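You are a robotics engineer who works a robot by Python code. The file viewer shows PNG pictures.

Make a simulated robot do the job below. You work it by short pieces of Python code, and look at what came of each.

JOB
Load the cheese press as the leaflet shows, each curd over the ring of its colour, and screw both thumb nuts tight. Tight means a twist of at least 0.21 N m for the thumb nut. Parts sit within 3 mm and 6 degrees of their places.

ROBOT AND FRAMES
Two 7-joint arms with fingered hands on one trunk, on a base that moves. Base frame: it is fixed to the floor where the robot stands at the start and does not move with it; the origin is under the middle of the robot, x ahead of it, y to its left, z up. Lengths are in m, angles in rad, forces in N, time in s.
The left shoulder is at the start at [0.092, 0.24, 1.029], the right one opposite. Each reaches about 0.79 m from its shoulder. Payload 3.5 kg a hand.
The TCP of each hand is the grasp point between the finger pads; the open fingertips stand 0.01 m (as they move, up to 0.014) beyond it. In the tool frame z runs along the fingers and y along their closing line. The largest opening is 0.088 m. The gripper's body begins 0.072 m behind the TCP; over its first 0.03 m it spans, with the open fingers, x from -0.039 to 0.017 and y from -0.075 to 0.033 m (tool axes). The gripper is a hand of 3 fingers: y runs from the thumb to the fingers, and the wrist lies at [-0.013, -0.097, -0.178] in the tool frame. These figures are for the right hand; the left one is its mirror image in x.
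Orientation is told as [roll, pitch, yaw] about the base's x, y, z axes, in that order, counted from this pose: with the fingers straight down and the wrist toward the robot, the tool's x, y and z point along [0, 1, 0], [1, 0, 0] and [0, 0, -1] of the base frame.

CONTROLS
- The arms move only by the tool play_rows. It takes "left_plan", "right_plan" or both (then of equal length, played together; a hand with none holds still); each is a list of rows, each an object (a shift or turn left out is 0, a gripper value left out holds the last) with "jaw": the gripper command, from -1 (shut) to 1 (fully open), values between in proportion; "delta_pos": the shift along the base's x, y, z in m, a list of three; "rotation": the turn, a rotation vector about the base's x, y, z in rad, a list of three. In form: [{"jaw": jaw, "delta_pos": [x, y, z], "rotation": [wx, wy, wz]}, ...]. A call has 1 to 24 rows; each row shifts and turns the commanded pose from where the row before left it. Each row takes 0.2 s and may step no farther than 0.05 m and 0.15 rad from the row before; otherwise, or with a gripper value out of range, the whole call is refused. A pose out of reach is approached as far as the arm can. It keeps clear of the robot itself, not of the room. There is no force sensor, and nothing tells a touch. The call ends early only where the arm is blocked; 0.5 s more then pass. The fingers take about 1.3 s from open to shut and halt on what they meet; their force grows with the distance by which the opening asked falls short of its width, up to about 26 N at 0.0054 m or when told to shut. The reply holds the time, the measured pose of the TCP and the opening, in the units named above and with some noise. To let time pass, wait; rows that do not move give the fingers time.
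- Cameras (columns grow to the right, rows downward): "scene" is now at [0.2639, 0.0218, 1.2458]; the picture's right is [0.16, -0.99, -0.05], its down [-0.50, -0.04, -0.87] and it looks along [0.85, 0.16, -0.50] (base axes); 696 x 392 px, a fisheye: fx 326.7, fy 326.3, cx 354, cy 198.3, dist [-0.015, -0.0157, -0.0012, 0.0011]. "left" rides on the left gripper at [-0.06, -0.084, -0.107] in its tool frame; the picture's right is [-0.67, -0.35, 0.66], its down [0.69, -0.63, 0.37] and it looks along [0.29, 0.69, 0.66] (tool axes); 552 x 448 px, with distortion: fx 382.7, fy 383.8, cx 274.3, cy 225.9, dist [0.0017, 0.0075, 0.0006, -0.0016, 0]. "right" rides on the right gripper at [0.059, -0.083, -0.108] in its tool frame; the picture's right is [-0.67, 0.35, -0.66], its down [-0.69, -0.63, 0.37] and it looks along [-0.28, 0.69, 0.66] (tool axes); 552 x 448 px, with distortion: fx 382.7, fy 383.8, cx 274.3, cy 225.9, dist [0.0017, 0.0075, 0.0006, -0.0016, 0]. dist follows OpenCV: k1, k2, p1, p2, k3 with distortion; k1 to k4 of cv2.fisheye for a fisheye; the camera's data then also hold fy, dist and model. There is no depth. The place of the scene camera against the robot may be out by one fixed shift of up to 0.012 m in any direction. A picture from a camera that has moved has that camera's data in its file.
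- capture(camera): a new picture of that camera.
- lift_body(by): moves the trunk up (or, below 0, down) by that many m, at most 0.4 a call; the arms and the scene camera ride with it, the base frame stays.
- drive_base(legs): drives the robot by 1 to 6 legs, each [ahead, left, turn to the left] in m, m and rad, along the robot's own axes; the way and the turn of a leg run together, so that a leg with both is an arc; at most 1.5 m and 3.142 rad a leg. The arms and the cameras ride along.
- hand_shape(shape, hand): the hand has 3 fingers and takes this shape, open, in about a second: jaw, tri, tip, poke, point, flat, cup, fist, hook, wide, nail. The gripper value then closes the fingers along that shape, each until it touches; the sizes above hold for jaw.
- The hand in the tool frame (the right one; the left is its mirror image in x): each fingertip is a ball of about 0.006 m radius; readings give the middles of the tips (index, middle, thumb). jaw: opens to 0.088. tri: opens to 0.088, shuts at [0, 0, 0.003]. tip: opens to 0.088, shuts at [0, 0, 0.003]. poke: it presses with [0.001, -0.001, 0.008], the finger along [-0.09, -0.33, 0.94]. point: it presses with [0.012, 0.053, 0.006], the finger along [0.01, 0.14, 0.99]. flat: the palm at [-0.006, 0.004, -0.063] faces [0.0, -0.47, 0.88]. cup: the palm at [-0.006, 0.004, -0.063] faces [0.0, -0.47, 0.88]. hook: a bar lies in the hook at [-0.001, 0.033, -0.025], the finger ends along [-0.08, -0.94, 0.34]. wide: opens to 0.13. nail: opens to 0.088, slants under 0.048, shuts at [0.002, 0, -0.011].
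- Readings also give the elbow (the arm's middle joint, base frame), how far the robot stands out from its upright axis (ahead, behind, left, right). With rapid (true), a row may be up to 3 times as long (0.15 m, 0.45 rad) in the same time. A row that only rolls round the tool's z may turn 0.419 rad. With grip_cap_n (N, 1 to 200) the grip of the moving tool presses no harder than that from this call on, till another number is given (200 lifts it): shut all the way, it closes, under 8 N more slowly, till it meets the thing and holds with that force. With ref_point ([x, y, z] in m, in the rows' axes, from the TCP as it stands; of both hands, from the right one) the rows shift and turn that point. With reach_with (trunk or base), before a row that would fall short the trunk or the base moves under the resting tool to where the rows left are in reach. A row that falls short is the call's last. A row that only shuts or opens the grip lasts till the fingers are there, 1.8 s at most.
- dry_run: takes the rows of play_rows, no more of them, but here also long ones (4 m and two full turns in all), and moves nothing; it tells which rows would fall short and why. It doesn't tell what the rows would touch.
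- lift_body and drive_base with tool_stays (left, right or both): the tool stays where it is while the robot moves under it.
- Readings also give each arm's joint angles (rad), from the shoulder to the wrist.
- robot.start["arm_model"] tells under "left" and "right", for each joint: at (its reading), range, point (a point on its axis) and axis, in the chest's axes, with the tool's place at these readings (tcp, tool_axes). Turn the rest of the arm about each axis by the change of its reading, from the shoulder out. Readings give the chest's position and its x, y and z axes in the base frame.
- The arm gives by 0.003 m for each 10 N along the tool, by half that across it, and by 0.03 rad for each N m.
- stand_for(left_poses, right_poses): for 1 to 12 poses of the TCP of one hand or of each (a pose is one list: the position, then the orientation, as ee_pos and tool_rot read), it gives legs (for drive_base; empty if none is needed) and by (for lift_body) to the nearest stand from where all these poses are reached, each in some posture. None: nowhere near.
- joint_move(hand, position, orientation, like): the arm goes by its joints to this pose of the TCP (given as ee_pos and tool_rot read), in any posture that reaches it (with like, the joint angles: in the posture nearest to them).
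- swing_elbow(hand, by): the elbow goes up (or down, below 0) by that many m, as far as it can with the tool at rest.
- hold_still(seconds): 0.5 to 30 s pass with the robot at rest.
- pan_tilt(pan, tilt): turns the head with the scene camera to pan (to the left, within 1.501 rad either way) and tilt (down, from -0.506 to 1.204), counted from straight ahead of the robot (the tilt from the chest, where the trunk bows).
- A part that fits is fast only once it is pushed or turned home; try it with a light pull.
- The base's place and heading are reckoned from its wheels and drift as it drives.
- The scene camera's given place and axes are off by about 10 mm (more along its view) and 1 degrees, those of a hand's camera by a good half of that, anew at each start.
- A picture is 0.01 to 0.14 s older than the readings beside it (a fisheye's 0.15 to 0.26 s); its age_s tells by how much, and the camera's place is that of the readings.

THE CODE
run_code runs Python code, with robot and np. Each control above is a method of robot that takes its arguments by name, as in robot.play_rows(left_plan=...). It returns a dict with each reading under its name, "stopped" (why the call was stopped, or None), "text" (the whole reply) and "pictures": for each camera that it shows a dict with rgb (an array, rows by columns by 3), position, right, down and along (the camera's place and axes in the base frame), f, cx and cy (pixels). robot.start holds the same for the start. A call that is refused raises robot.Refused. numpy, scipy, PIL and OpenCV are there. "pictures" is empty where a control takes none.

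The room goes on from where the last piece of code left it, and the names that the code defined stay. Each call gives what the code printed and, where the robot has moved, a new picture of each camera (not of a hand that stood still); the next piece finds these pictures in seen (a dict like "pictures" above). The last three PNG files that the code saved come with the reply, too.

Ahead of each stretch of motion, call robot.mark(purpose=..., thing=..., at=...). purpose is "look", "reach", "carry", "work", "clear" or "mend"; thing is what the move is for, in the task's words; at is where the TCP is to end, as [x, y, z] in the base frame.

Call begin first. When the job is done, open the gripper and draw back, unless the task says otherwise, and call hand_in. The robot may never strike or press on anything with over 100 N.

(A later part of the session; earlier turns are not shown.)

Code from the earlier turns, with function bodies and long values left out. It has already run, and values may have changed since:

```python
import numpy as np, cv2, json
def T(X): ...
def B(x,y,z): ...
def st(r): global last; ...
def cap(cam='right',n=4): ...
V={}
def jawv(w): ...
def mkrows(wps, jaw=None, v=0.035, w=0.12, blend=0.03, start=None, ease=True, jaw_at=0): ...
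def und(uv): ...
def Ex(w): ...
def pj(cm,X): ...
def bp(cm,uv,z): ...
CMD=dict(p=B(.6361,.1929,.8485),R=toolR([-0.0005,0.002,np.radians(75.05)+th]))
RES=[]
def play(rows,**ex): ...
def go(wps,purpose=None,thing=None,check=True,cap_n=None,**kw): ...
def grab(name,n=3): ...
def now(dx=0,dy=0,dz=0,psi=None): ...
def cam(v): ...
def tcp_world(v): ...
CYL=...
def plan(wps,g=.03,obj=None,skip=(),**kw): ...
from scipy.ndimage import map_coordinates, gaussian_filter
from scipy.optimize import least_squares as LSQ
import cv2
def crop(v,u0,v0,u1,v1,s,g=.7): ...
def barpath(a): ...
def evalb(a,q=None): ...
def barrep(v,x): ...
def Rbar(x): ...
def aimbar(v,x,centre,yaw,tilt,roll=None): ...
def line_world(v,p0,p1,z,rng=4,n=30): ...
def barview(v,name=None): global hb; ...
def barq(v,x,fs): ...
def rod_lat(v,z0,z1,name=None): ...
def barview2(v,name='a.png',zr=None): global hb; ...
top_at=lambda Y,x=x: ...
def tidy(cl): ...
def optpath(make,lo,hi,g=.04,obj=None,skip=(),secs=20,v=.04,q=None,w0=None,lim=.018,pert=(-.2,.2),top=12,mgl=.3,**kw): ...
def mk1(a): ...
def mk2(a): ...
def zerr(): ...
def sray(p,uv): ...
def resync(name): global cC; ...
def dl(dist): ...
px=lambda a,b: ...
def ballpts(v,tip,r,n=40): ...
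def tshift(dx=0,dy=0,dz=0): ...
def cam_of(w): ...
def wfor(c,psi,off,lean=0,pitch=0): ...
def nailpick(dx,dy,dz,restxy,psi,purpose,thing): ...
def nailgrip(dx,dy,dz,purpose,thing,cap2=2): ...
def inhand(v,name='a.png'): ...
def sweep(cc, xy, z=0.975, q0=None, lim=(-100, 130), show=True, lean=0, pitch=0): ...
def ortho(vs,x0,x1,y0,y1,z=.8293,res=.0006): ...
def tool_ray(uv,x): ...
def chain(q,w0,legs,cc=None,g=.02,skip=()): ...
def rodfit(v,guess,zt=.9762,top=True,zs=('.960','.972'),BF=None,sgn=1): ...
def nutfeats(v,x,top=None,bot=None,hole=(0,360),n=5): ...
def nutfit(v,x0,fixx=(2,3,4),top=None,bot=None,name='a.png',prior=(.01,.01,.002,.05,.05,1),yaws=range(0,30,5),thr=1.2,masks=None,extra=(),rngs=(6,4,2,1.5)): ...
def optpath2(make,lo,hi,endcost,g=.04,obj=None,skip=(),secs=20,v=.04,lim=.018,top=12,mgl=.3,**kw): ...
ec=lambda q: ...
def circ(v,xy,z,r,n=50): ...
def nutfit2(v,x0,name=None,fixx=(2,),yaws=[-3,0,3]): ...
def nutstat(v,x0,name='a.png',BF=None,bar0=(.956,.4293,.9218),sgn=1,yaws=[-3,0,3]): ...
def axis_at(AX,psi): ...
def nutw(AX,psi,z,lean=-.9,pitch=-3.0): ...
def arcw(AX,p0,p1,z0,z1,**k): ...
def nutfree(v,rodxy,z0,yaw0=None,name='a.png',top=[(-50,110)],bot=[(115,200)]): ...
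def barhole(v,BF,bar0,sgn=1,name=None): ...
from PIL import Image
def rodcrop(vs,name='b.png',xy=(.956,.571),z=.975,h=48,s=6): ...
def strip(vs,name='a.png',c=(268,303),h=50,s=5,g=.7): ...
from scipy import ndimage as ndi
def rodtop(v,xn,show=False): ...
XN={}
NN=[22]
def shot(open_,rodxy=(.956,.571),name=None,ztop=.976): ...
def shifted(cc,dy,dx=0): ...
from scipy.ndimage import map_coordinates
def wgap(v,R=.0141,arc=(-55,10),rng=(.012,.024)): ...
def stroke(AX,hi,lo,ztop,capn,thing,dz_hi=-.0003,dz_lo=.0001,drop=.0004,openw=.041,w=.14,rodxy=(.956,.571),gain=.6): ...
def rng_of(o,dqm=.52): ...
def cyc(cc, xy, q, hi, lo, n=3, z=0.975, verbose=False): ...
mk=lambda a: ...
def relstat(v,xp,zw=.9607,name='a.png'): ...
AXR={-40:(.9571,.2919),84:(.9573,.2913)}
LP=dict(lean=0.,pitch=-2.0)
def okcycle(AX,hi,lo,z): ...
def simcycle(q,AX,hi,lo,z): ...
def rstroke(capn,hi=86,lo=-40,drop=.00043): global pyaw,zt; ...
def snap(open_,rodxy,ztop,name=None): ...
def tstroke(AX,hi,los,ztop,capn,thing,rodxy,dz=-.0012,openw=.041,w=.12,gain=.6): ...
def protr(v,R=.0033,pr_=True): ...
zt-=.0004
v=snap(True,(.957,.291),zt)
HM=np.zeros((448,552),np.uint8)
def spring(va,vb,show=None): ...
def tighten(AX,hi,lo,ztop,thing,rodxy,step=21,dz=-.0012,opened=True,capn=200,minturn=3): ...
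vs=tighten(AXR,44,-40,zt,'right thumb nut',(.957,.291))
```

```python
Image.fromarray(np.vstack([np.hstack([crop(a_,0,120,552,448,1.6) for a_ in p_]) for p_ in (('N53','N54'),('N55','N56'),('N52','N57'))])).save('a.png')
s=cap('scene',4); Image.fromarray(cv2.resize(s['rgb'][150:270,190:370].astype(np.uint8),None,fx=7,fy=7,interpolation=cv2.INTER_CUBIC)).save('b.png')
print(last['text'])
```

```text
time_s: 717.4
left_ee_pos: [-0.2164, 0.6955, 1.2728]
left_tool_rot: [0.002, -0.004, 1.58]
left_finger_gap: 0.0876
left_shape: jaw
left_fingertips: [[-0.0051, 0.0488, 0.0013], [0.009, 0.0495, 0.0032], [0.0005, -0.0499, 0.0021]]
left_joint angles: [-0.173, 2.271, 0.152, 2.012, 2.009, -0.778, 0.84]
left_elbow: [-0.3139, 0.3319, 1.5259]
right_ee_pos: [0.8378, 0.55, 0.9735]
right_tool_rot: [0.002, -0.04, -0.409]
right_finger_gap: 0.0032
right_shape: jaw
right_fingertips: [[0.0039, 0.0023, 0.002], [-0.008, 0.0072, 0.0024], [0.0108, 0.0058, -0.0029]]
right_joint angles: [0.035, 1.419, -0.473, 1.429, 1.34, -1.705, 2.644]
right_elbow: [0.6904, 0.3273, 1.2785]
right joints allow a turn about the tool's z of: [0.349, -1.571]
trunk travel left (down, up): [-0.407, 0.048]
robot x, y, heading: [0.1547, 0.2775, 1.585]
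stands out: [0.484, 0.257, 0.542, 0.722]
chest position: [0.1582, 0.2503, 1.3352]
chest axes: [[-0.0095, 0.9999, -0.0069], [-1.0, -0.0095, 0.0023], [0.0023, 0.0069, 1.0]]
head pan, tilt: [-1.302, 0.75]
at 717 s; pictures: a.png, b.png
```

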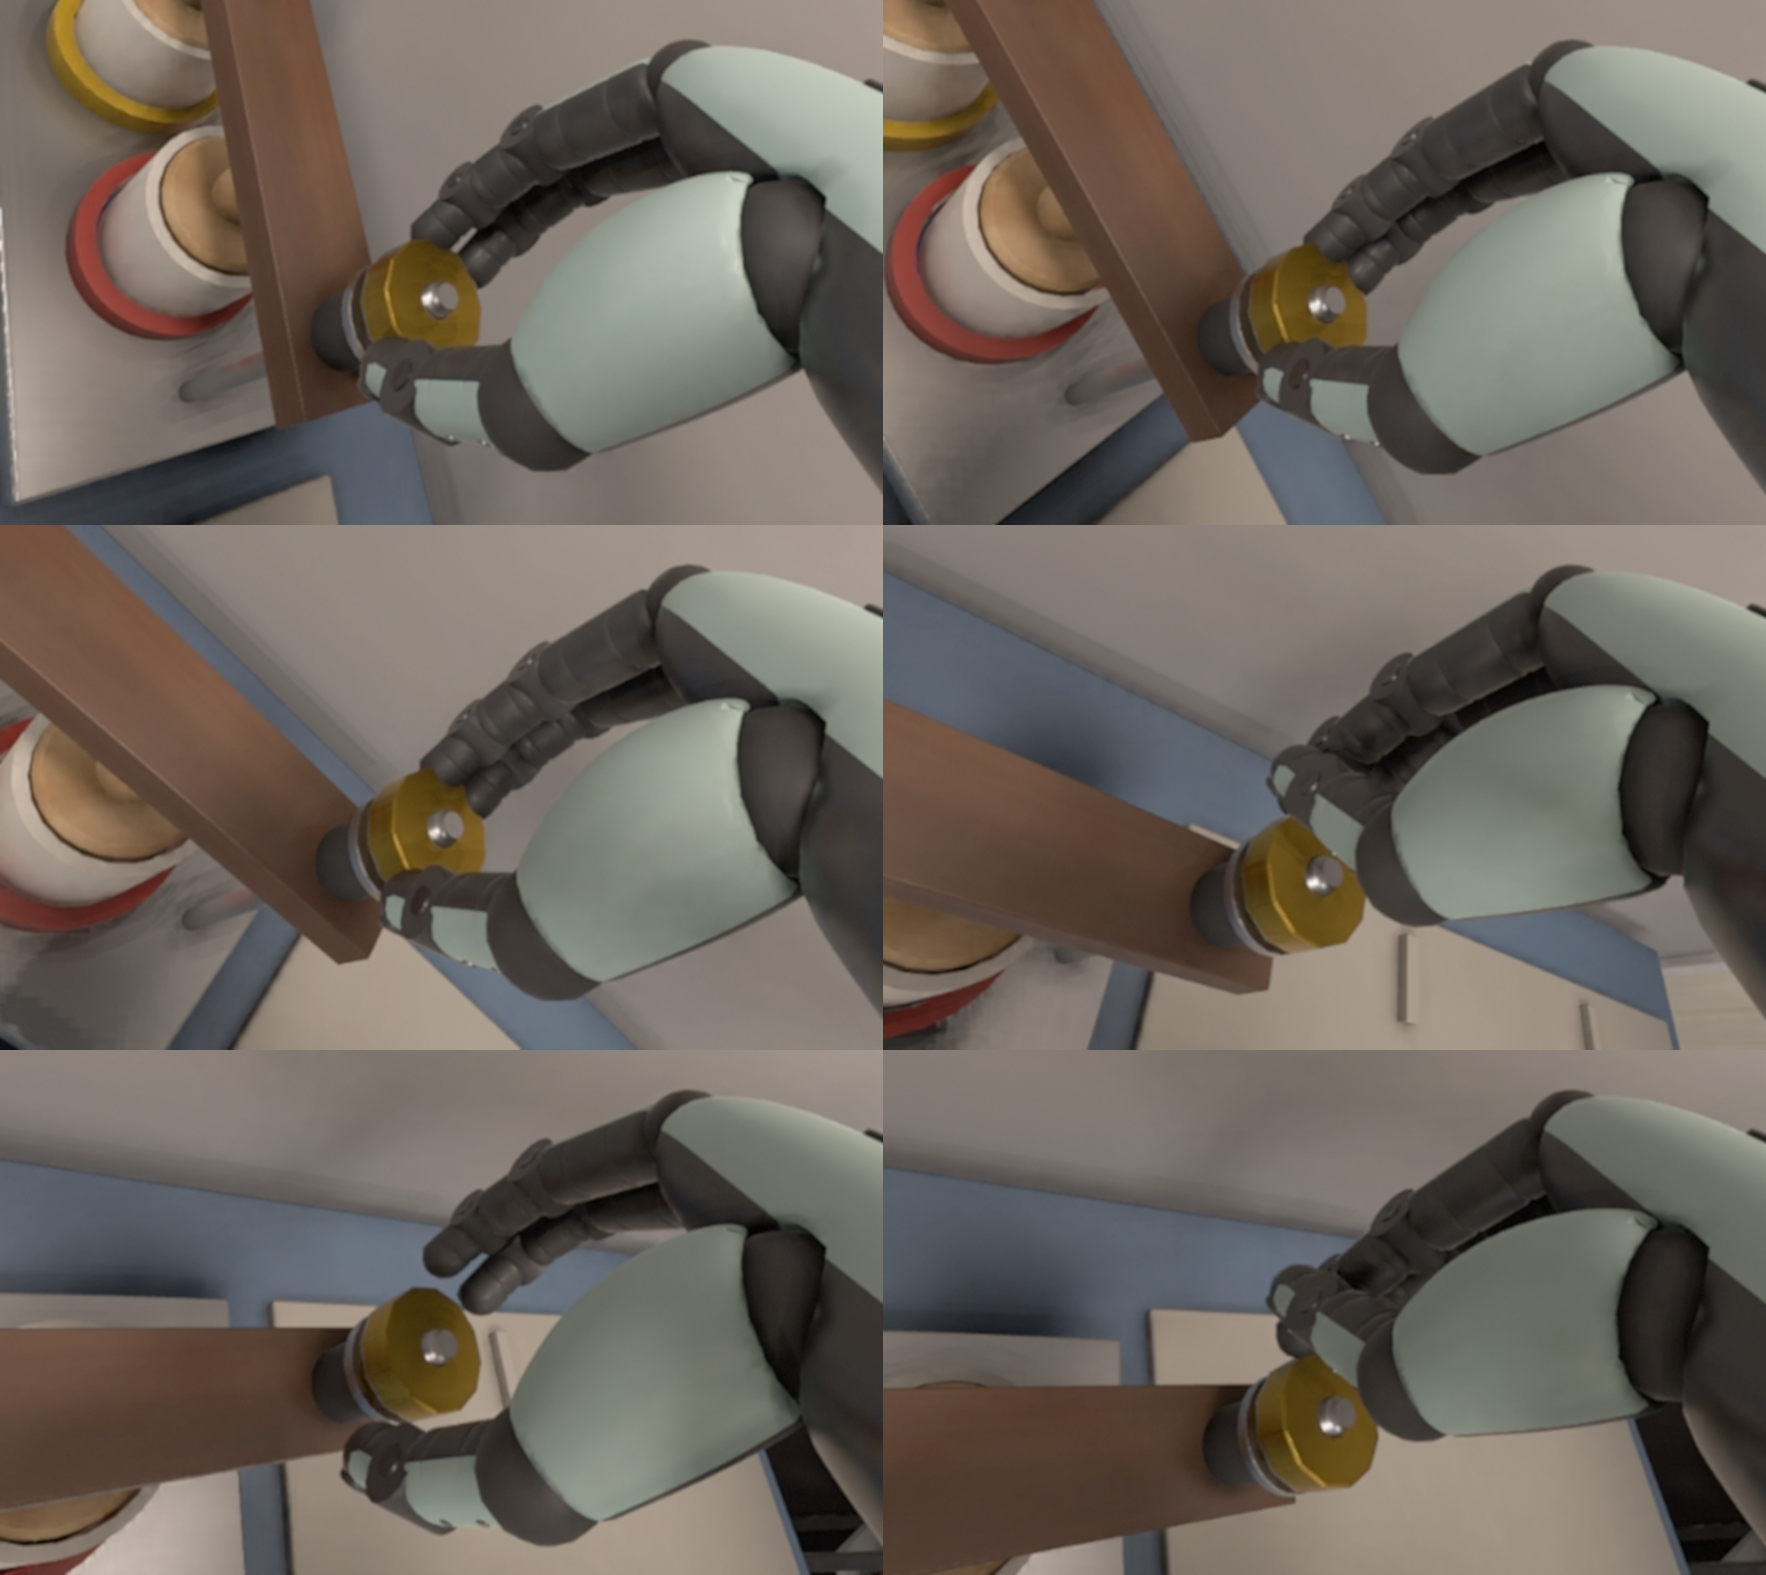

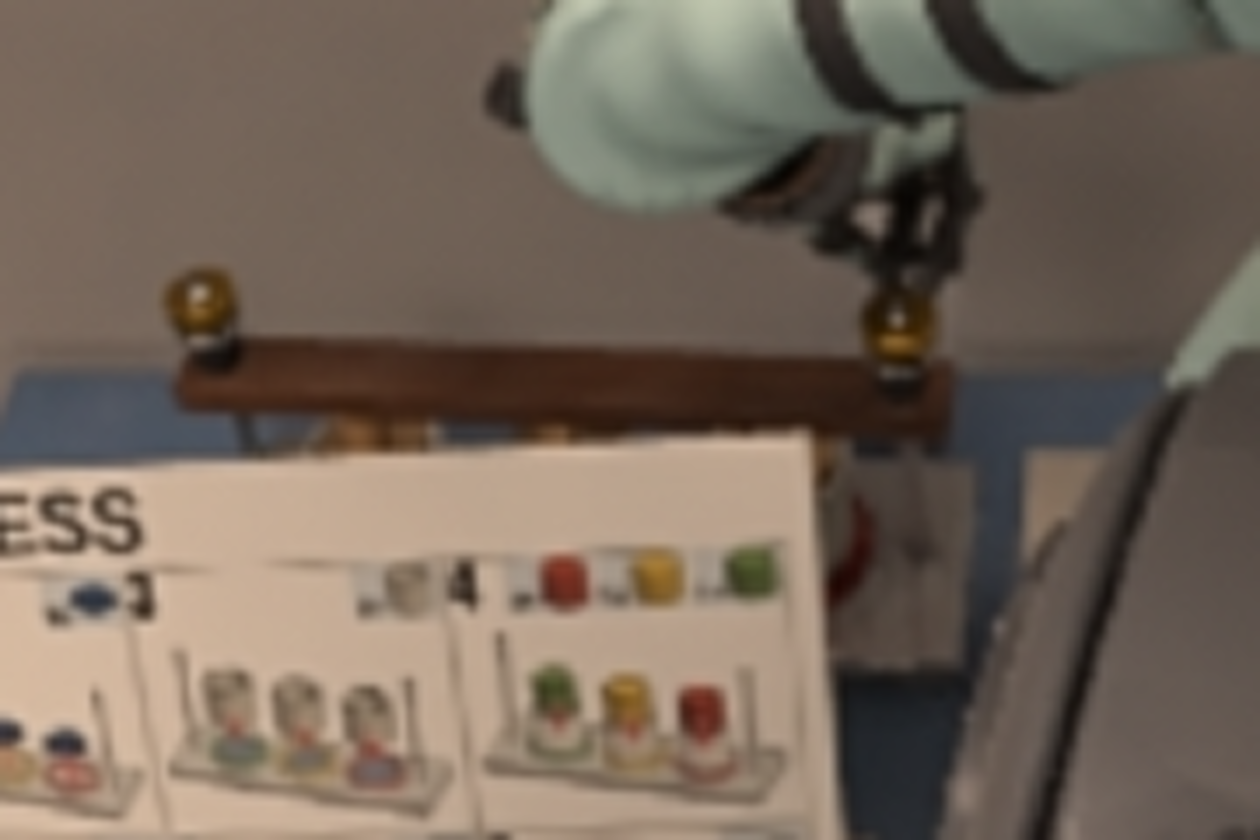

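```python
for v in ('N56','N57'):
    x=nutfit(v,np.r_[.9405,.2995,.9725,0,0] if v=='N57' else np.r_[.941,.296,.9725,0,0],yaws=range(0,30,3),top=[(45,115)],bot=[(115,250)],fixx=(2,3,4),prior=(.005,.005,.0005,.1,.1,1),name='a.png' if v=='N57' else 'b.png',rngs=(10,6,4,2,1.5)); XN[v]=x; protr(v)
v='N57'
print(bp(cam(v),np.array([[0,330.],[230,330]]),.936), bp(cam('N52'),np.array([[0,294.],[215,294]]),.936))
print('plate corner',bp(cam(v),np.array([148,302.]),.837),bp(cam('N52'),np.array([143,276.]),.837))
print('sheet corner',bp(cam(v),np.array([166.5,282.]),.829),bp(cam('N52'),np.array([170.5,277.5]),.829))
```

```text
N56 nut top [0.9447 0.2899 0.9725] tilt [0. 0.] yaw 23.5 q 0.33 tool [-0.0049 -0.0127 -0.0016]
N56 rod stands out 5.86 mm
N57 nut top [0.9391 0.3018 0.9725] tilt [0. 0.] yaw 9.8 q 0.20 tool [-0.0035 -0.0235 -0.0005]
N57 rod stands out 0.00 mm
[[0.9631 0.3643 0.936 ]
 [0.9578 0.2796 0.936 ]] [[0.9706 0.3674 0.936 ]
 [0.9706 0.2889 0.936 ]]
plate corner [0.9967 0.2659 0.837 ] [1.0103 0.2713 0.837 ]
sheet corner [1.0135 0.2463 0.829 ] [1.0125 0.2459 0.829 ]
at 717 s; pictures: b.png, a.png
```

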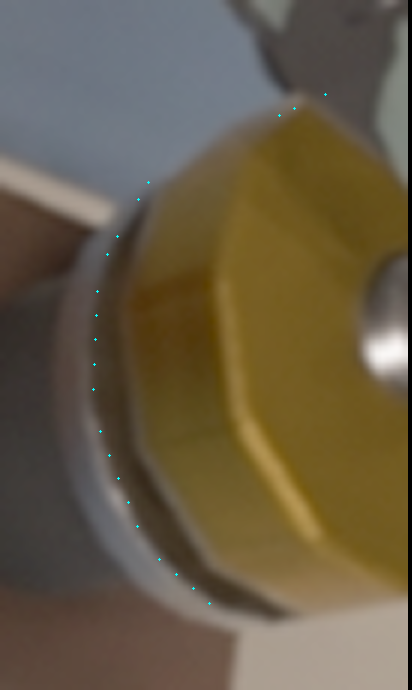

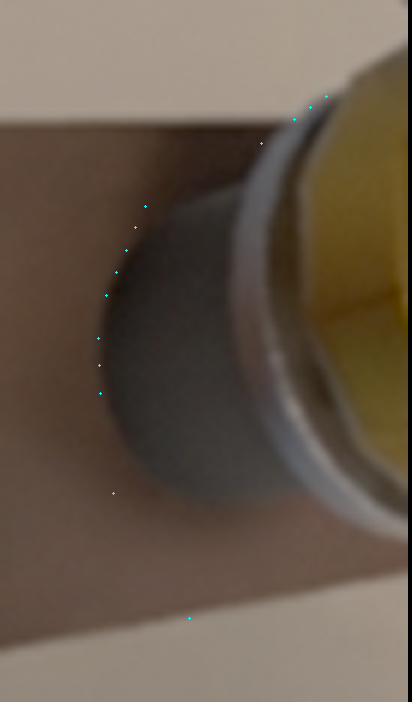

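```python
for v in ('N56','N57'):
    x0=bp(cam(v),np.array([276.5,340.] if v=='N56' else [278.,351.]),.9725); print(x0)
    x=nutfit(v,np.r_[x0,0,0],yaws=range(0,30,3),top=[(45,115)],bot=[(115,250)],fixx=(2,3,4),prior=(.005,.005,.0005,.1,.1,1),name='a.png' if v=='N57' else 'b.png',rngs=(3,2,1.5)); XN[v]=x; protr(v)
for v in ('N53','N54','N55'): protr(v); print(np.degrees(XN[v][5])%30)
```

```text
[0.9464 0.2864 0.9725]
N56 nut top [0.9461 0.2881 0.9725] tilt [0. 0.] yaw 5.2 q 0.47 tool [-0.0061 -0.0107 -0.0016]
N56 rod stands out 3.74 mm
[0.9432 0.2887 0.9725]
N57 nut top [0.943  0.2897 0.9725] tilt [0. 0.] yaw 27.0 q 0.35 tool [-0.0103 -0.0127 -0.0001]
N57 rod stands out 6.26 mm
N53 rod stands out 4.12 mm
12.461091982791647
N54 rod stands out 4.10 mm
4.493585963937809
N55 rod stands out 4.22 mm
16.162203398421692
at 717 s; pictures: b.png, a.png
```

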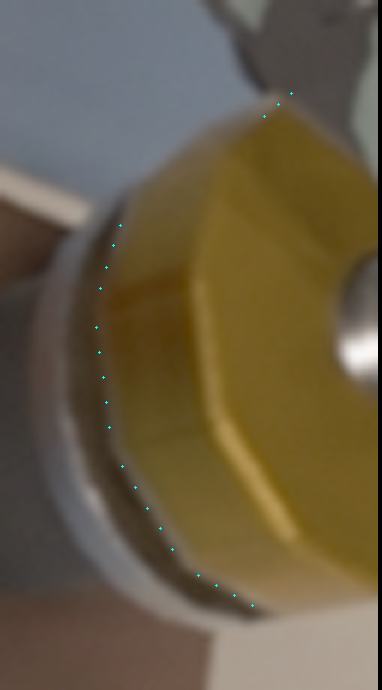

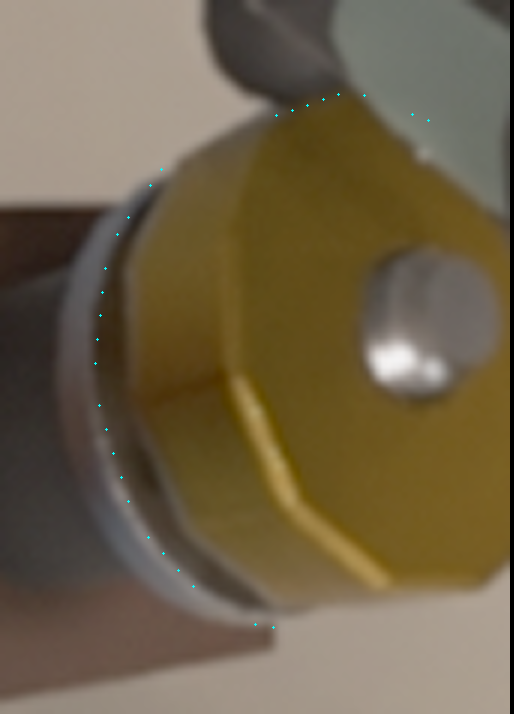

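```python
w1=tshift(.0005,.002,.006); w2=tshift(.0005,.002,.019)
robot.mark(purpose='mend',thing='right thumb nut',at=[float(x) for x in B(.9425,.289,.990)])
play(mkrows([w1,w2],start=(CMD['p'],CMD['R']),v=.008,blend=0,ease=False),grip_cap_n=10)
AXR2={-40:(.9440,.2890),84:(.9440,.2890)}
w3=nutw(AXR2,18,.991,**LP)
plan([w3],g=.041,skip=('rodR','slR'),v=.005,w=.148)
play(mkrows([w3],start=(CMD['p'],CMD['R']),v=.005,w=.148,jaw=.043))
NN[0]+=1; v='N%d'%NN[0]; grab(v)
x=nutfit(v,np.r_[.9432,.288,.9725,0,0],yaws=range(0,30,3),top=[(-75,115)],bot=[(115,175)],fixx=(2,3,4),prior=(.005,.005,.0005,.1,.1,1),name='a.png',rngs=(4,3,2,1.5)); XN[v]=x; protr(v)
```

```text
t 718.5 stop None TCP [0.9599 0.2914 0.9901] rp [ 0.006 -0.038] psi -40.0 gap 0.0005 q [0.021, 1.461, -0.452, 1.457, 1.384, -1.716, 2.646] E [0.755 0.112 1.288] clr 0.124
   cmd [0.9596 0.292  0.9912] err mm/mrad [ 0.2 -0.6 -1.1  2.6 -6.2  0.4]
plan n 8 end q [-0.51  1.77 -0.36  1.68  0.72 -0.62  2.03] E [0.75 0.08 1.38] maxdq 0.17 mg 0.41 err 0.000 {'leaf': (0.033, 7, 16), 'wall': (0.039, 1, 3), 'b2': (0.044, 0, 2), 'b3': (0.044, 0, 2)}
t 720.6 stop None TCP [0.942  0.2883 0.9906] rp [ 0.004 -0.033] psi 18.1 gap 0.0419 q [-0.489, 1.801, -0.405, 1.691, 0.709, -0.597, 2.068] E [0.747 0.088 1.385] clr 0.115
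   cmd [0.9435 0.2901 0.991 ] err mm/mrad [-1.5 -1.8 -0.4  3.2  3.1  2. ]
N58 nut top [0.9422 0.2875 0.9725] tilt [0. 0.] yaw 5.4 q 0.68 tool [-0.0013 -0.0014  0.0178]
N58 rod stands out 4.00 mm
at 721 s; pictures: scene, right, a.png
```

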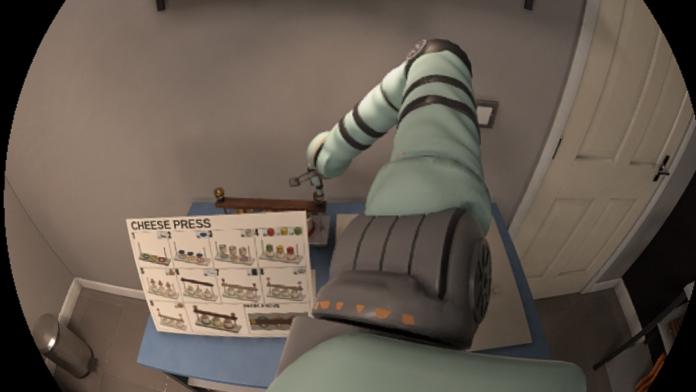

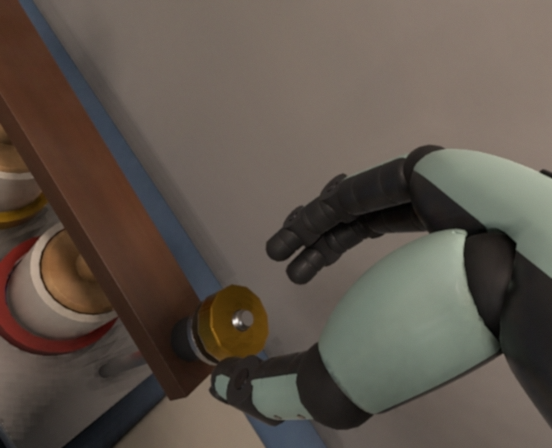

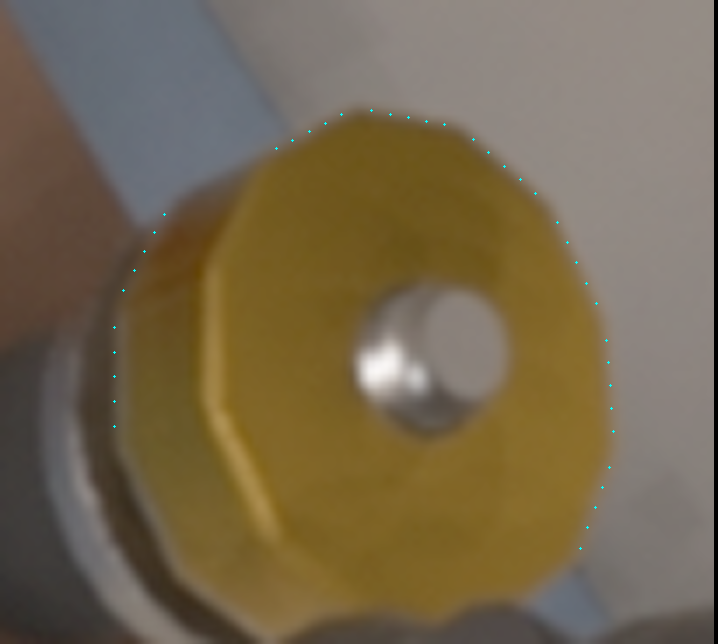

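```python
w=tshift(-.0001,-.0012,-.0202); w=(*w[:3],20,0,-2)
go([(w[0],w[1],w[2]+.012,*w[3:]),w],'mend','right thumb nut',v=.008,blend=0,ease=False)
va=snap(True,(.9422,.2875),.9725)
play([{'jaw':jawv(.016)}],grip_cap_n=12)
vb=snap(False,(.9422,.2875),.9725,name='a.png'); spring(vb,va)
```

```text
t 721.5 stop None TCP [0.9416 0.2889 0.9696] rp [ 0.003 -0.031] psi 19.9 gap 0.0419 q [-0.438, 1.709, -0.426, 1.655, 0.677, -0.602, 1.991] E [0.75  0.077 1.362] clr 0.104
   cmd [0.9424 0.2896 0.9708] err mm/mrad [-0.8 -0.8 -1.2  1.5  4.7 -0.9]
N59 nut top [0.9427 0.2876 0.9725] tilt [0. 0.] yaw 5.9 q 0.59 tool [-0.0014  0.001  -0.0026]
    psi 20.0 nut yaw in hand 15.9 tips [[0.0053, 0.0282, 0.0037], [-0.0092, 0.0267, 0.0042], [0.0005, -0.028, 0.0028]]
t 722.9 stop None TCP [0.9419 0.289  0.97  ] rp [ 0.003 -0.033] psi 20.2 gap 0.0242 q [-0.438, 1.709, -0.424, 1.655, 0.674, -0.602, 1.991] E [0.75  0.077 1.362] clr 0.104
   cmd [0.9424 0.2896 0.9708] err mm/mrad [-0.6 -0.6 -0.8  2.2  2.8  3.1]
N60 nut top [0.9426 0.2875 0.9725] tilt [0. 0.] yaw 4.7 q 0.53 tool [-0.002   0.0005 -0.0028]
    psi 20.2 nut yaw in hand 14.6 tips [[0.0055, 0.0172, 0.0033], [-0.0088, 0.0187, 0.0036], [0.0005, -0.0162, 0.0016]]
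N60 vs N59 n 23582 shift mm [ 0.37  0.6  -0.28] turn mrad [ 0.81 -1.11  1.04] sd z 0.11 rms 0.7 -> twist 0.03 N m
at 723 s; pictures: scene, right, a.png
```

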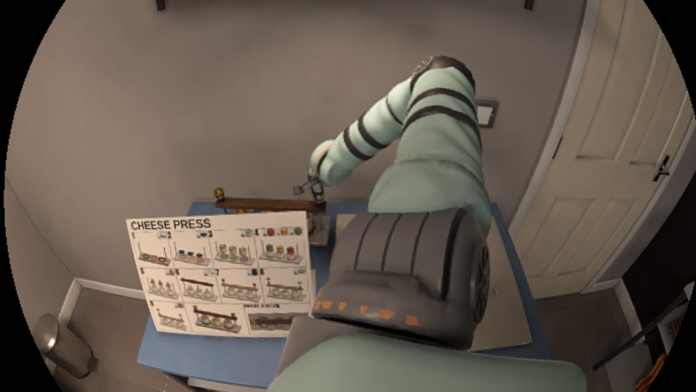

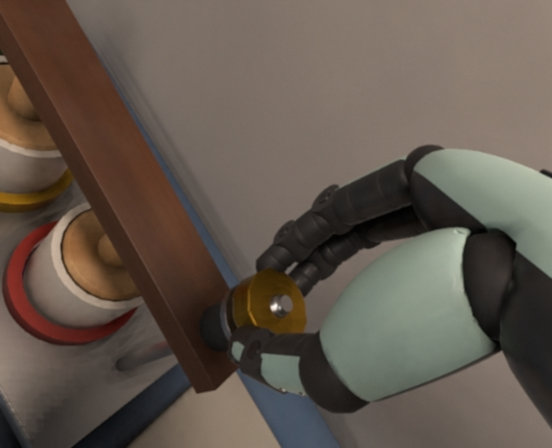

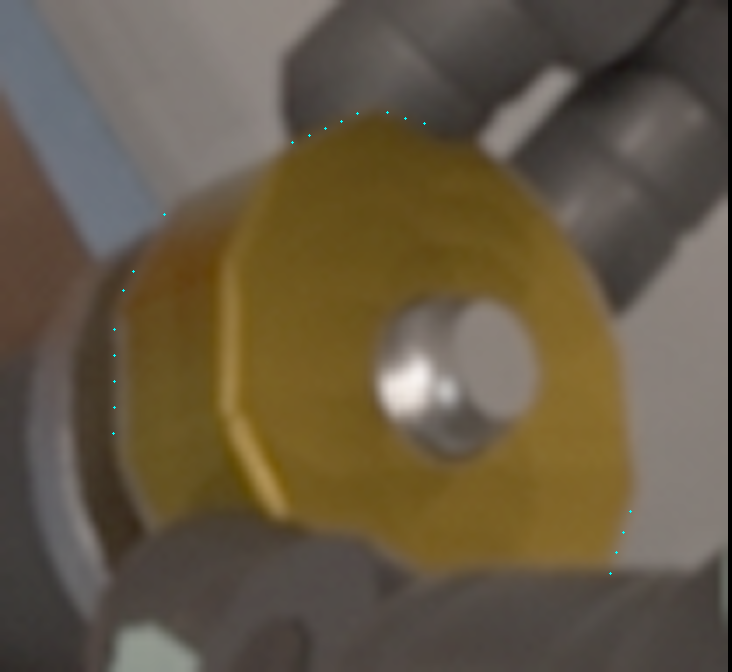

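```python
robot.mark(purpose='mend',thing='cheese press',at=[float(x) for x in B(*now(.0135,.0025)[:3])])
play(mkrows([now(.010,.0019)],start=(CMD['p'],CMD['R']),v=.002,blend=0,ease=False),grip_cap_n=200)
def snap2(ztop=.9725,name=None,off=(-.002,0,-.002)):
    NN[0]+=1; v='N%d'%NN[0]; grab(v); V[v]['contact']=True; t_,R_=tcp_world(v)
    im=gaussian_filter(V[v]['rgb'].astype(float),(1,1,0)); 
    p0=t_+R_@np.array(off)
    x=nutfit(v,np.r_[p0[:2],ztop,0,0],yaws=range(0,30,3),top=[(-75,-30),(45,115)],bot=[(115,175)],fixx=(2,3,4),prior=(.004,.004,.0005,.1,.1,1),name=name,rngs=(5,3,2,1.5)); XN[v]=x
    psi=np.degrees(np.arctan2(R_[1,1],R_[0,1])); print('    psi %.1f nut yaw in hand %.1f'%(psi,(np.degrees(x[5])-psi)%30),'tips',V[v]['tips'].round(4).tolist()); return v
v=snap2(name='a.png',off=(-.002,-.001,-.003))
Image.fromarray(np.hstack([crop(a_,0,0,340,448,2) for a_ in ('N60',v)])).save('b.png')
```

```text
t 724.6 stop None TCP [0.9484 0.2903 0.9693] rp [ 0.003 -0.03 ] psi 20.1 gap 0.0204 q [-0.394, 1.696, -0.452, 1.613, 0.719, -0.581, 1.92] E [0.751 0.077 1.352] clr 0.109
   cmd [0.9524 0.2915 0.9708] err mm/mrad [-4.  -1.2 -1.5  1.1  5.6  2.1]
N61 nut top [0.947  0.2862 0.9725] tilt [0. 0.] yaw 7.3 q 0.44 tool [-0.0027 -0.0024 -0.0029]
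    psi 20.1 nut yaw in hand 17.2 tips [[0.005, 0.0138, 0.0035], [-0.0084, 0.016, 0.0036], [0.0006, -0.0176, 0.0018]]
at 725 s; pictures: scene, right, a.png, b.png
```

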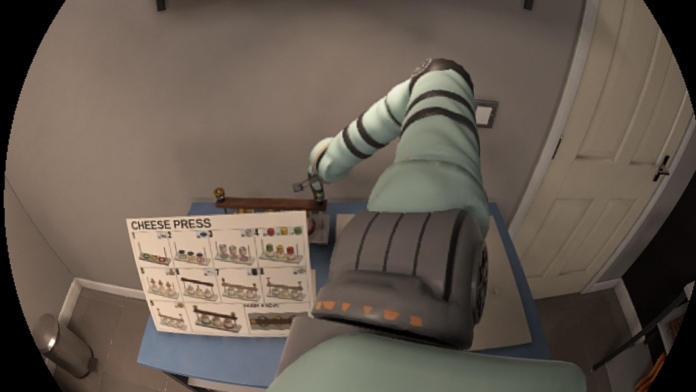

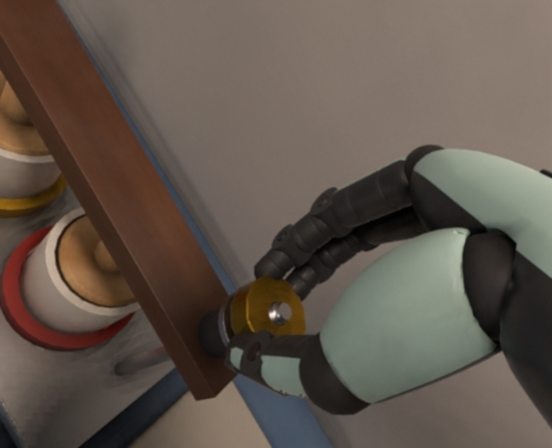

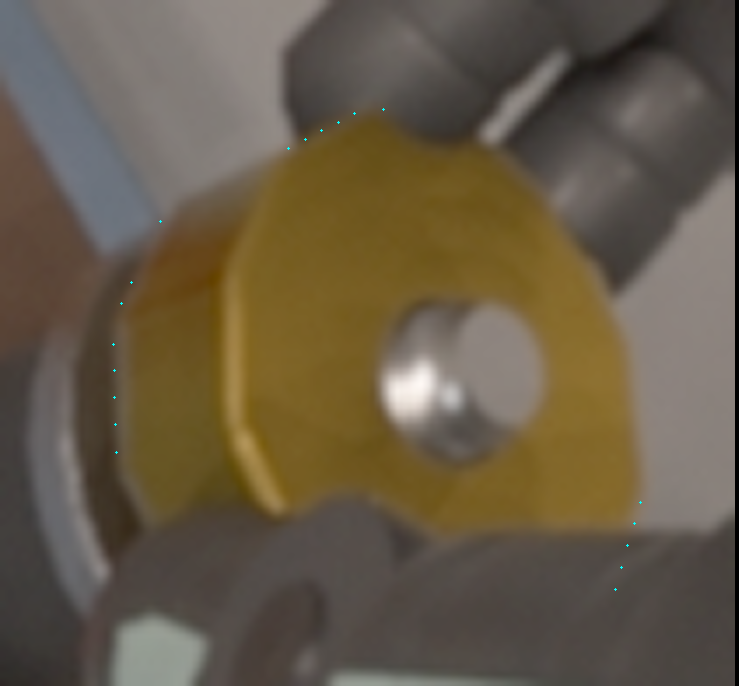

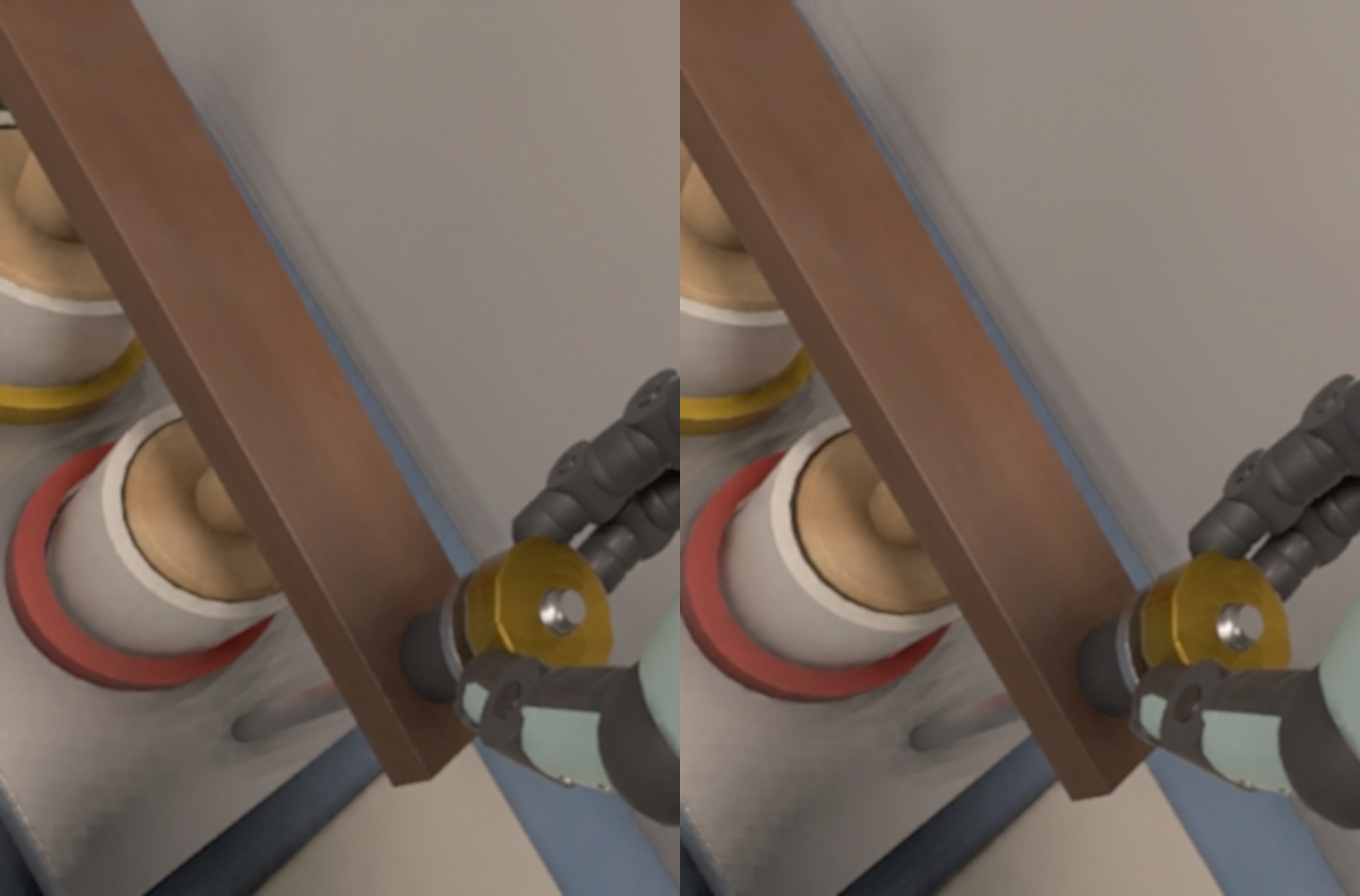

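```python
play(mkrows([now(.0092,.003)],start=(CMD['p'],CMD['R']),v=.002,blend=0,ease=False))
v=snap2(off=(-.002,-.002,-.003))
play(mkrows([now(-.0038,-.0008)],start=(CMD['p'],CMD['R']),v=.002,blend=0,ease=False))
v0=snap2(name='a.png',off=(-.002,-.001,-.003))
Image.fromarray(np.hstack([crop(a_,0,0,340,448,2) for a_ in ('N54',v0)])).save('b.png')
```

```text
t 726.1 stop None TCP [0.9587 0.2912 0.9693] rp [ 0.002 -0.03 ] psi 20.1 gap 0.02 q [-0.34, 1.676, -0.483, 1.564, 0.773, -0.567, 1.838] E [0.748 0.078 1.348] clr 0.116
   cmd [0.9616 0.2945 0.9708] err mm/mrad [-2.9 -3.3 -1.5  0.2  5.3  2. ]
N62 nut top [0.9546 0.2856 0.9725] tilt [0. 0.] yaw 4.5 q 0.32 tool [-0.0037 -0.0051 -0.0032]
    psi 20.1 nut yaw in hand 14.4 tips [[0.0051, 0.0117, 0.002], [-0.01, 0.0157, 0.0033], [-0.0018, -0.0188, 0.0021]]
t 726.8 stop None TCP [0.9572 0.2903 0.9711] rp [ 0.    -0.032] psi 20.1 gap 0.0198 q [-0.358, 1.682, -0.473, 1.58, 0.754, -0.574, 1.864] E [0.75  0.078 1.353] clr 0.116
   cmd [0.9578 0.2937 0.9708] err mm/mrad [-0.7 -3.4  0.3 -1.   2.7  2. ]
N63 nut top [0.9557 0.2852 0.9725] tilt [0. 0.] yaw 5.7 q 0.36 tool [-0.0043 -0.0033 -0.0019]
    psi 20.1 nut yaw in hand 15.6 tips [[0.0052, 0.0127, 0.0022], [-0.0096, 0.0175, 0.0028], [-0.0021, -0.0174, 0.0025]]
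at 727 s; pictures: scene, right, a.png, b.png
```

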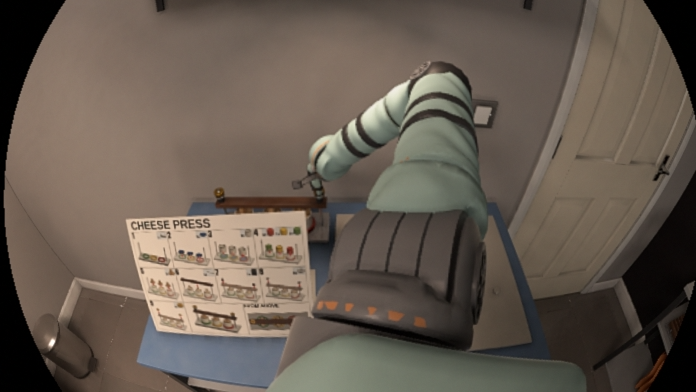

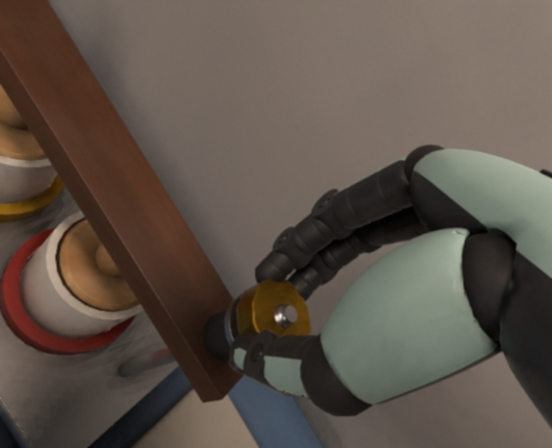

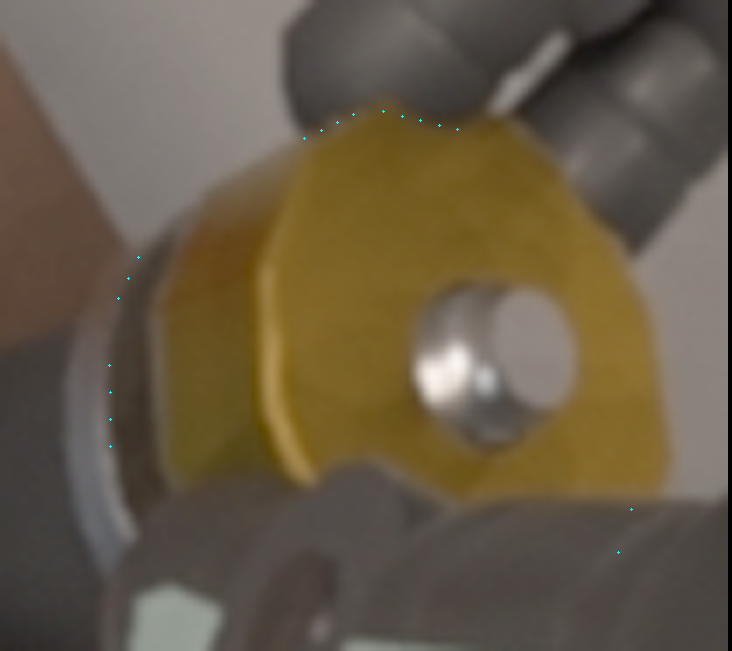

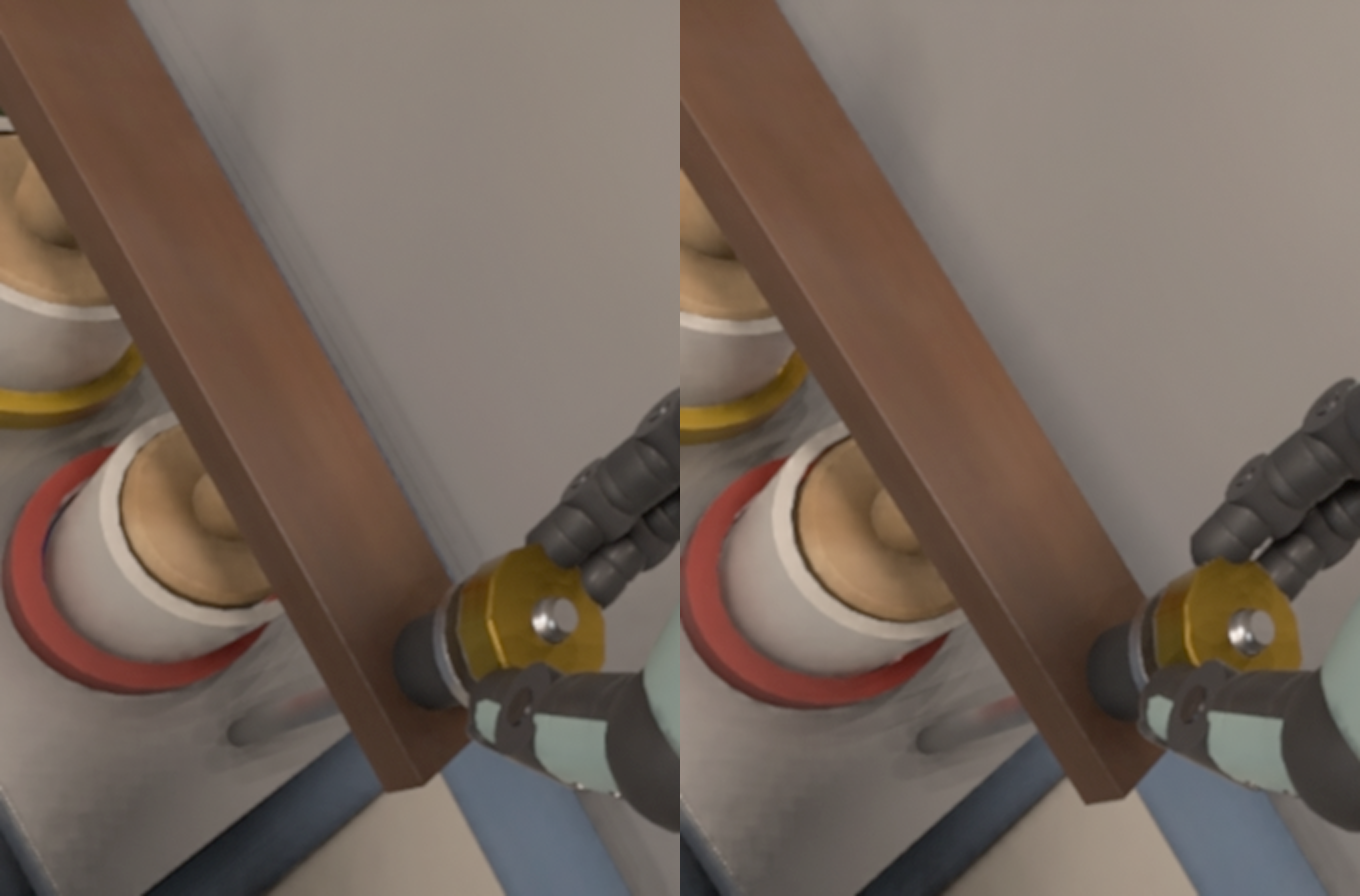

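```python
def blob(v):
    im=gaussian_filter(V[v]['rgb'].astype(float),(.7,.7,0)); gold=(im[...,2]<.42*im[...,0])&(im[...,1]>.66*im[...,0])
    sub=np.zeros_like(gold); sub[250:400,220:330]=gold[250:400,220:330]; L,n=ndi.label(sub); k=np.argmax(ndi.sum(sub,L,range(1,n+1)))+1; m=ndi.binary_closing(L==k,iterations=2)
    h=ndi.binary_fill_holes(m)&~m; L,n=ndi.label(h); k=np.argmax(ndi.sum(h,L,range(1,n+1)))+1; c=ndi.center_of_mass(L==k); return np.array([c[1],c[0]])
def refit(v,ztop=.9725,name=None,open_=False):
    p0=bp(cam(v),blob(v),ztop+.0014)
    x=nutfit(v,np.r_[p0[:2],ztop,0,0],yaws=range(0,30,3),top=[(-75,115)] if open_ else [(-75,-35),(45,115)],bot=[(115,175)],fixx=(2,3,4),prior=(.0007,.0007,.0005,.1,.1,1),name=name,rngs=(2,1.5)); XN[v]=x
    R_=tcp_world(v)[1]; psi=np.degrees(np.arctan2(R_[1,1],R_[0,1])); print('    blob',np.round(p0[:2],4),'psi %.1f nut yaw in hand %.1f'%(psi,(np.degrees(x[5])-psi)%30),'tips',V[v]['tips'].round(4).tolist()); return x
for v in ('N53','N54','N55','N59','N60','N61','N62','N63'): refit(v,name='a.png' if v=='N63' else None,open_=v=='N59')
```

```text
N53 nut top [0.9562 0.2898 0.9725] tilt [0. 0.] yaw 12.6 q 0.43 tool [-0.0012  0.0002 -0.0002]
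    blob [0.9561 0.2896] psi 44.0 nut yaw in hand 28.7 tips [[0.005, 0.0172, 0.0028], [-0.009, 0.0179, 0.0026], [0.0002, -0.0176, 0.0018]]
N54 nut top [0.9544 0.2903 0.9725] tilt [0. 0.] yaw 3.7 q 0.48 tool [-0.0024 -0.0005 -0.0009]
    blob [0.9543 0.2905] psi 23.0 nut yaw in hand 10.7 tips [[0.001, 0.017, 0.0026], [-0.0098, 0.0163, 0.0024], [-0.0033, -0.0166, 0.0012]]
N55 nut top [0.9555 0.291  0.9725] tilt [0. 0.] yaw 17.0 q 0.52 tool [-0.0026 -0.0003 -0.001 ]
    blob [0.9557 0.2911] psi 2.5 nut yaw in hand 14.5 tips [[0.0018, 0.0161, 0.0028], [-0.0095, 0.0171, 0.0037], [-0.0054, -0.017, 0.002]]
N59 nut top [0.9427 0.2876 0.9725] tilt [0. 0.] yaw 5.8 q 0.62 tool [-0.0014  0.001  -0.0026]
    blob [0.9426 0.2877] psi 20.0 nut yaw in hand 15.9 tips [[0.0053, 0.0282, 0.0037], [-0.0092, 0.0267, 0.0042], [0.0005, -0.028, 0.0028]]
N60 nut top [0.9426 0.2875 0.9725] tilt [0. 0.] yaw 4.6 q 0.52 tool [-0.002   0.0005 -0.0028]
    blob [0.9425 0.2877] psi 20.2 nut yaw in hand 14.5 tips [[0.0055, 0.0172, 0.0033], [-0.0088, 0.0187, 0.0036], [0.0005, -0.0162, 0.0016]]
N61 nut top [0.947  0.2862 0.9725] tilt [0. 0.] yaw 7.5 q 0.45 tool [-0.0027 -0.0024 -0.0029]
    blob [0.9469 0.2863] psi 20.1 nut yaw in hand 17.4 tips [[0.005, 0.0138, 0.0035], [-0.0084, 0.016, 0.0036], [0.0006, -0.0176, 0.0018]]
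N62 nut top [0.9573 0.2852 0.9725] tilt [0. 0.] yaw 8.9 q 0.44 tool [-0.005  -0.0027 -0.0031]
    blob [0.9573 0.2853] psi 20.1 nut yaw in hand 18.8 tips [[0.0051, 0.0117, 0.002], [-0.01, 0.0157, 0.0033], [-0.0018, -0.0188, 0.0021]]
N63 nut top [0.9586 0.2847 0.9725] tilt [0. 0.] yaw 4.2 q 0.45 tool [-0.0058 -0.0007 -0.0018]
    blob [0.9587 0.2845] psi 20.1 nut yaw in hand 14.1 tips [[0.0052, 0.0127, 0.0022], [-0.0096, 0.0175, 0.0028], [-0.0021, -0.0174, 0.0025]]
at 727 s; pictures: a.png
```

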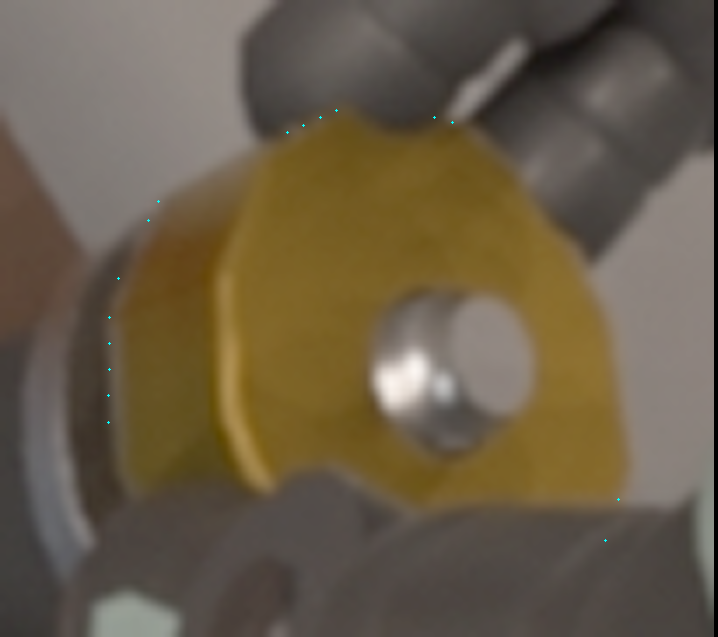

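```python
def edgepos(v,axis,c0,a0,a1,z,rng=.012,n=25):
    # straight edge near coordinate c0 on 'axis', sampled along the other axis from a0 to a1
    c=cam(v); im=gaussian_filter(V[v]['rgb'].astype(float),(.7,.7,0)); ds=np.arange(-rng,rng,.0001); al=np.linspace(a0,a1,n); pr=[]
    for d in ds:
        X=np.c_[0*al+c0+d,al,0*al+z] if axis==0 else np.c_[al,0*al+c0+d,0*al+z]; uv=pj(c,X); pr.append(map_coordinates(im[...,0],[uv[:,1],uv[:,0]],order=1,mode='nearest').mean())
    g=np.gradient(gaussian_filter(np.array(pr),3)); return c0+ds[np.argmax(g)],c0+ds[np.argmin(g)],uv
for v in ('N53','N54','N55','N58','N60','N61','N62','N63'):
    sh=edgepos(v,1,.246,.95,.975,.829,.008)[1]; pl=edgepos(v,1,.268,.95,.97,.837,.008)[0]; sb=edgepos(v,0,1.0125,.215,.235,.829,.008)[1]
    print(v,'sheet left %.4f plate right %.4f gap %.4f sheet back %.4f'%(sh,pl,pl-sh,sb),'nut rel. sheet',np.round(XN[v][:2]-[sb,sh],4) if v in XN else '')
print(last['robot x, y, heading'],T(np.array(last['chest position'])))
Image.fromarray(np.hstack([crop(a_,0,300,360,448,2.5) for a_ in ('N54','N63')])).save('b.png')
```

```text
N53 sheet left 0.2448 plate right 0.2694 gap 0.0246 sheet back 1.0125 nut rel. sheet [-0.0563  0.045 ]
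N54 sheet left 0.2454 plate right 0.2702 gap 0.0248 sheet back 1.0111 nut rel. sheet [-0.0567  0.0449]
N55 sheet left 0.2462 plate right 0.2713 gap 0.0251 sheet back 1.0106 nut rel. sheet [-0.0551  0.0448]
N58 sheet left 0.2464 plate right 0.2670 gap 0.0206 sheet back 1.0153 nut rel. sheet [-0.0731  0.0411]
N60 sheet left 0.2464 plate right 0.2670 gap 0.0206 sheet back 1.0125 nut rel. sheet [-0.0699  0.0411]
N61 sheet left 0.2457 plate right 0.2658 gap 0.0201 sheet back 1.0119 nut rel. sheet [-0.0649  0.0405]
N62 sheet left 0.2458 plate right 0.2654 gap 0.0196 sheet back 1.0120 nut rel. sheet [-0.0547  0.0394]
N63 sheet left 0.2449 plate right 0.2646 gap 0.0197 sheet back 1.0131 nut rel. sheet [-0.0545  0.0398]
[0.1547, 0.2776, 1.587] [0.2215 0.1963 1.333 ]
at 727 s; pictures: b.png
```

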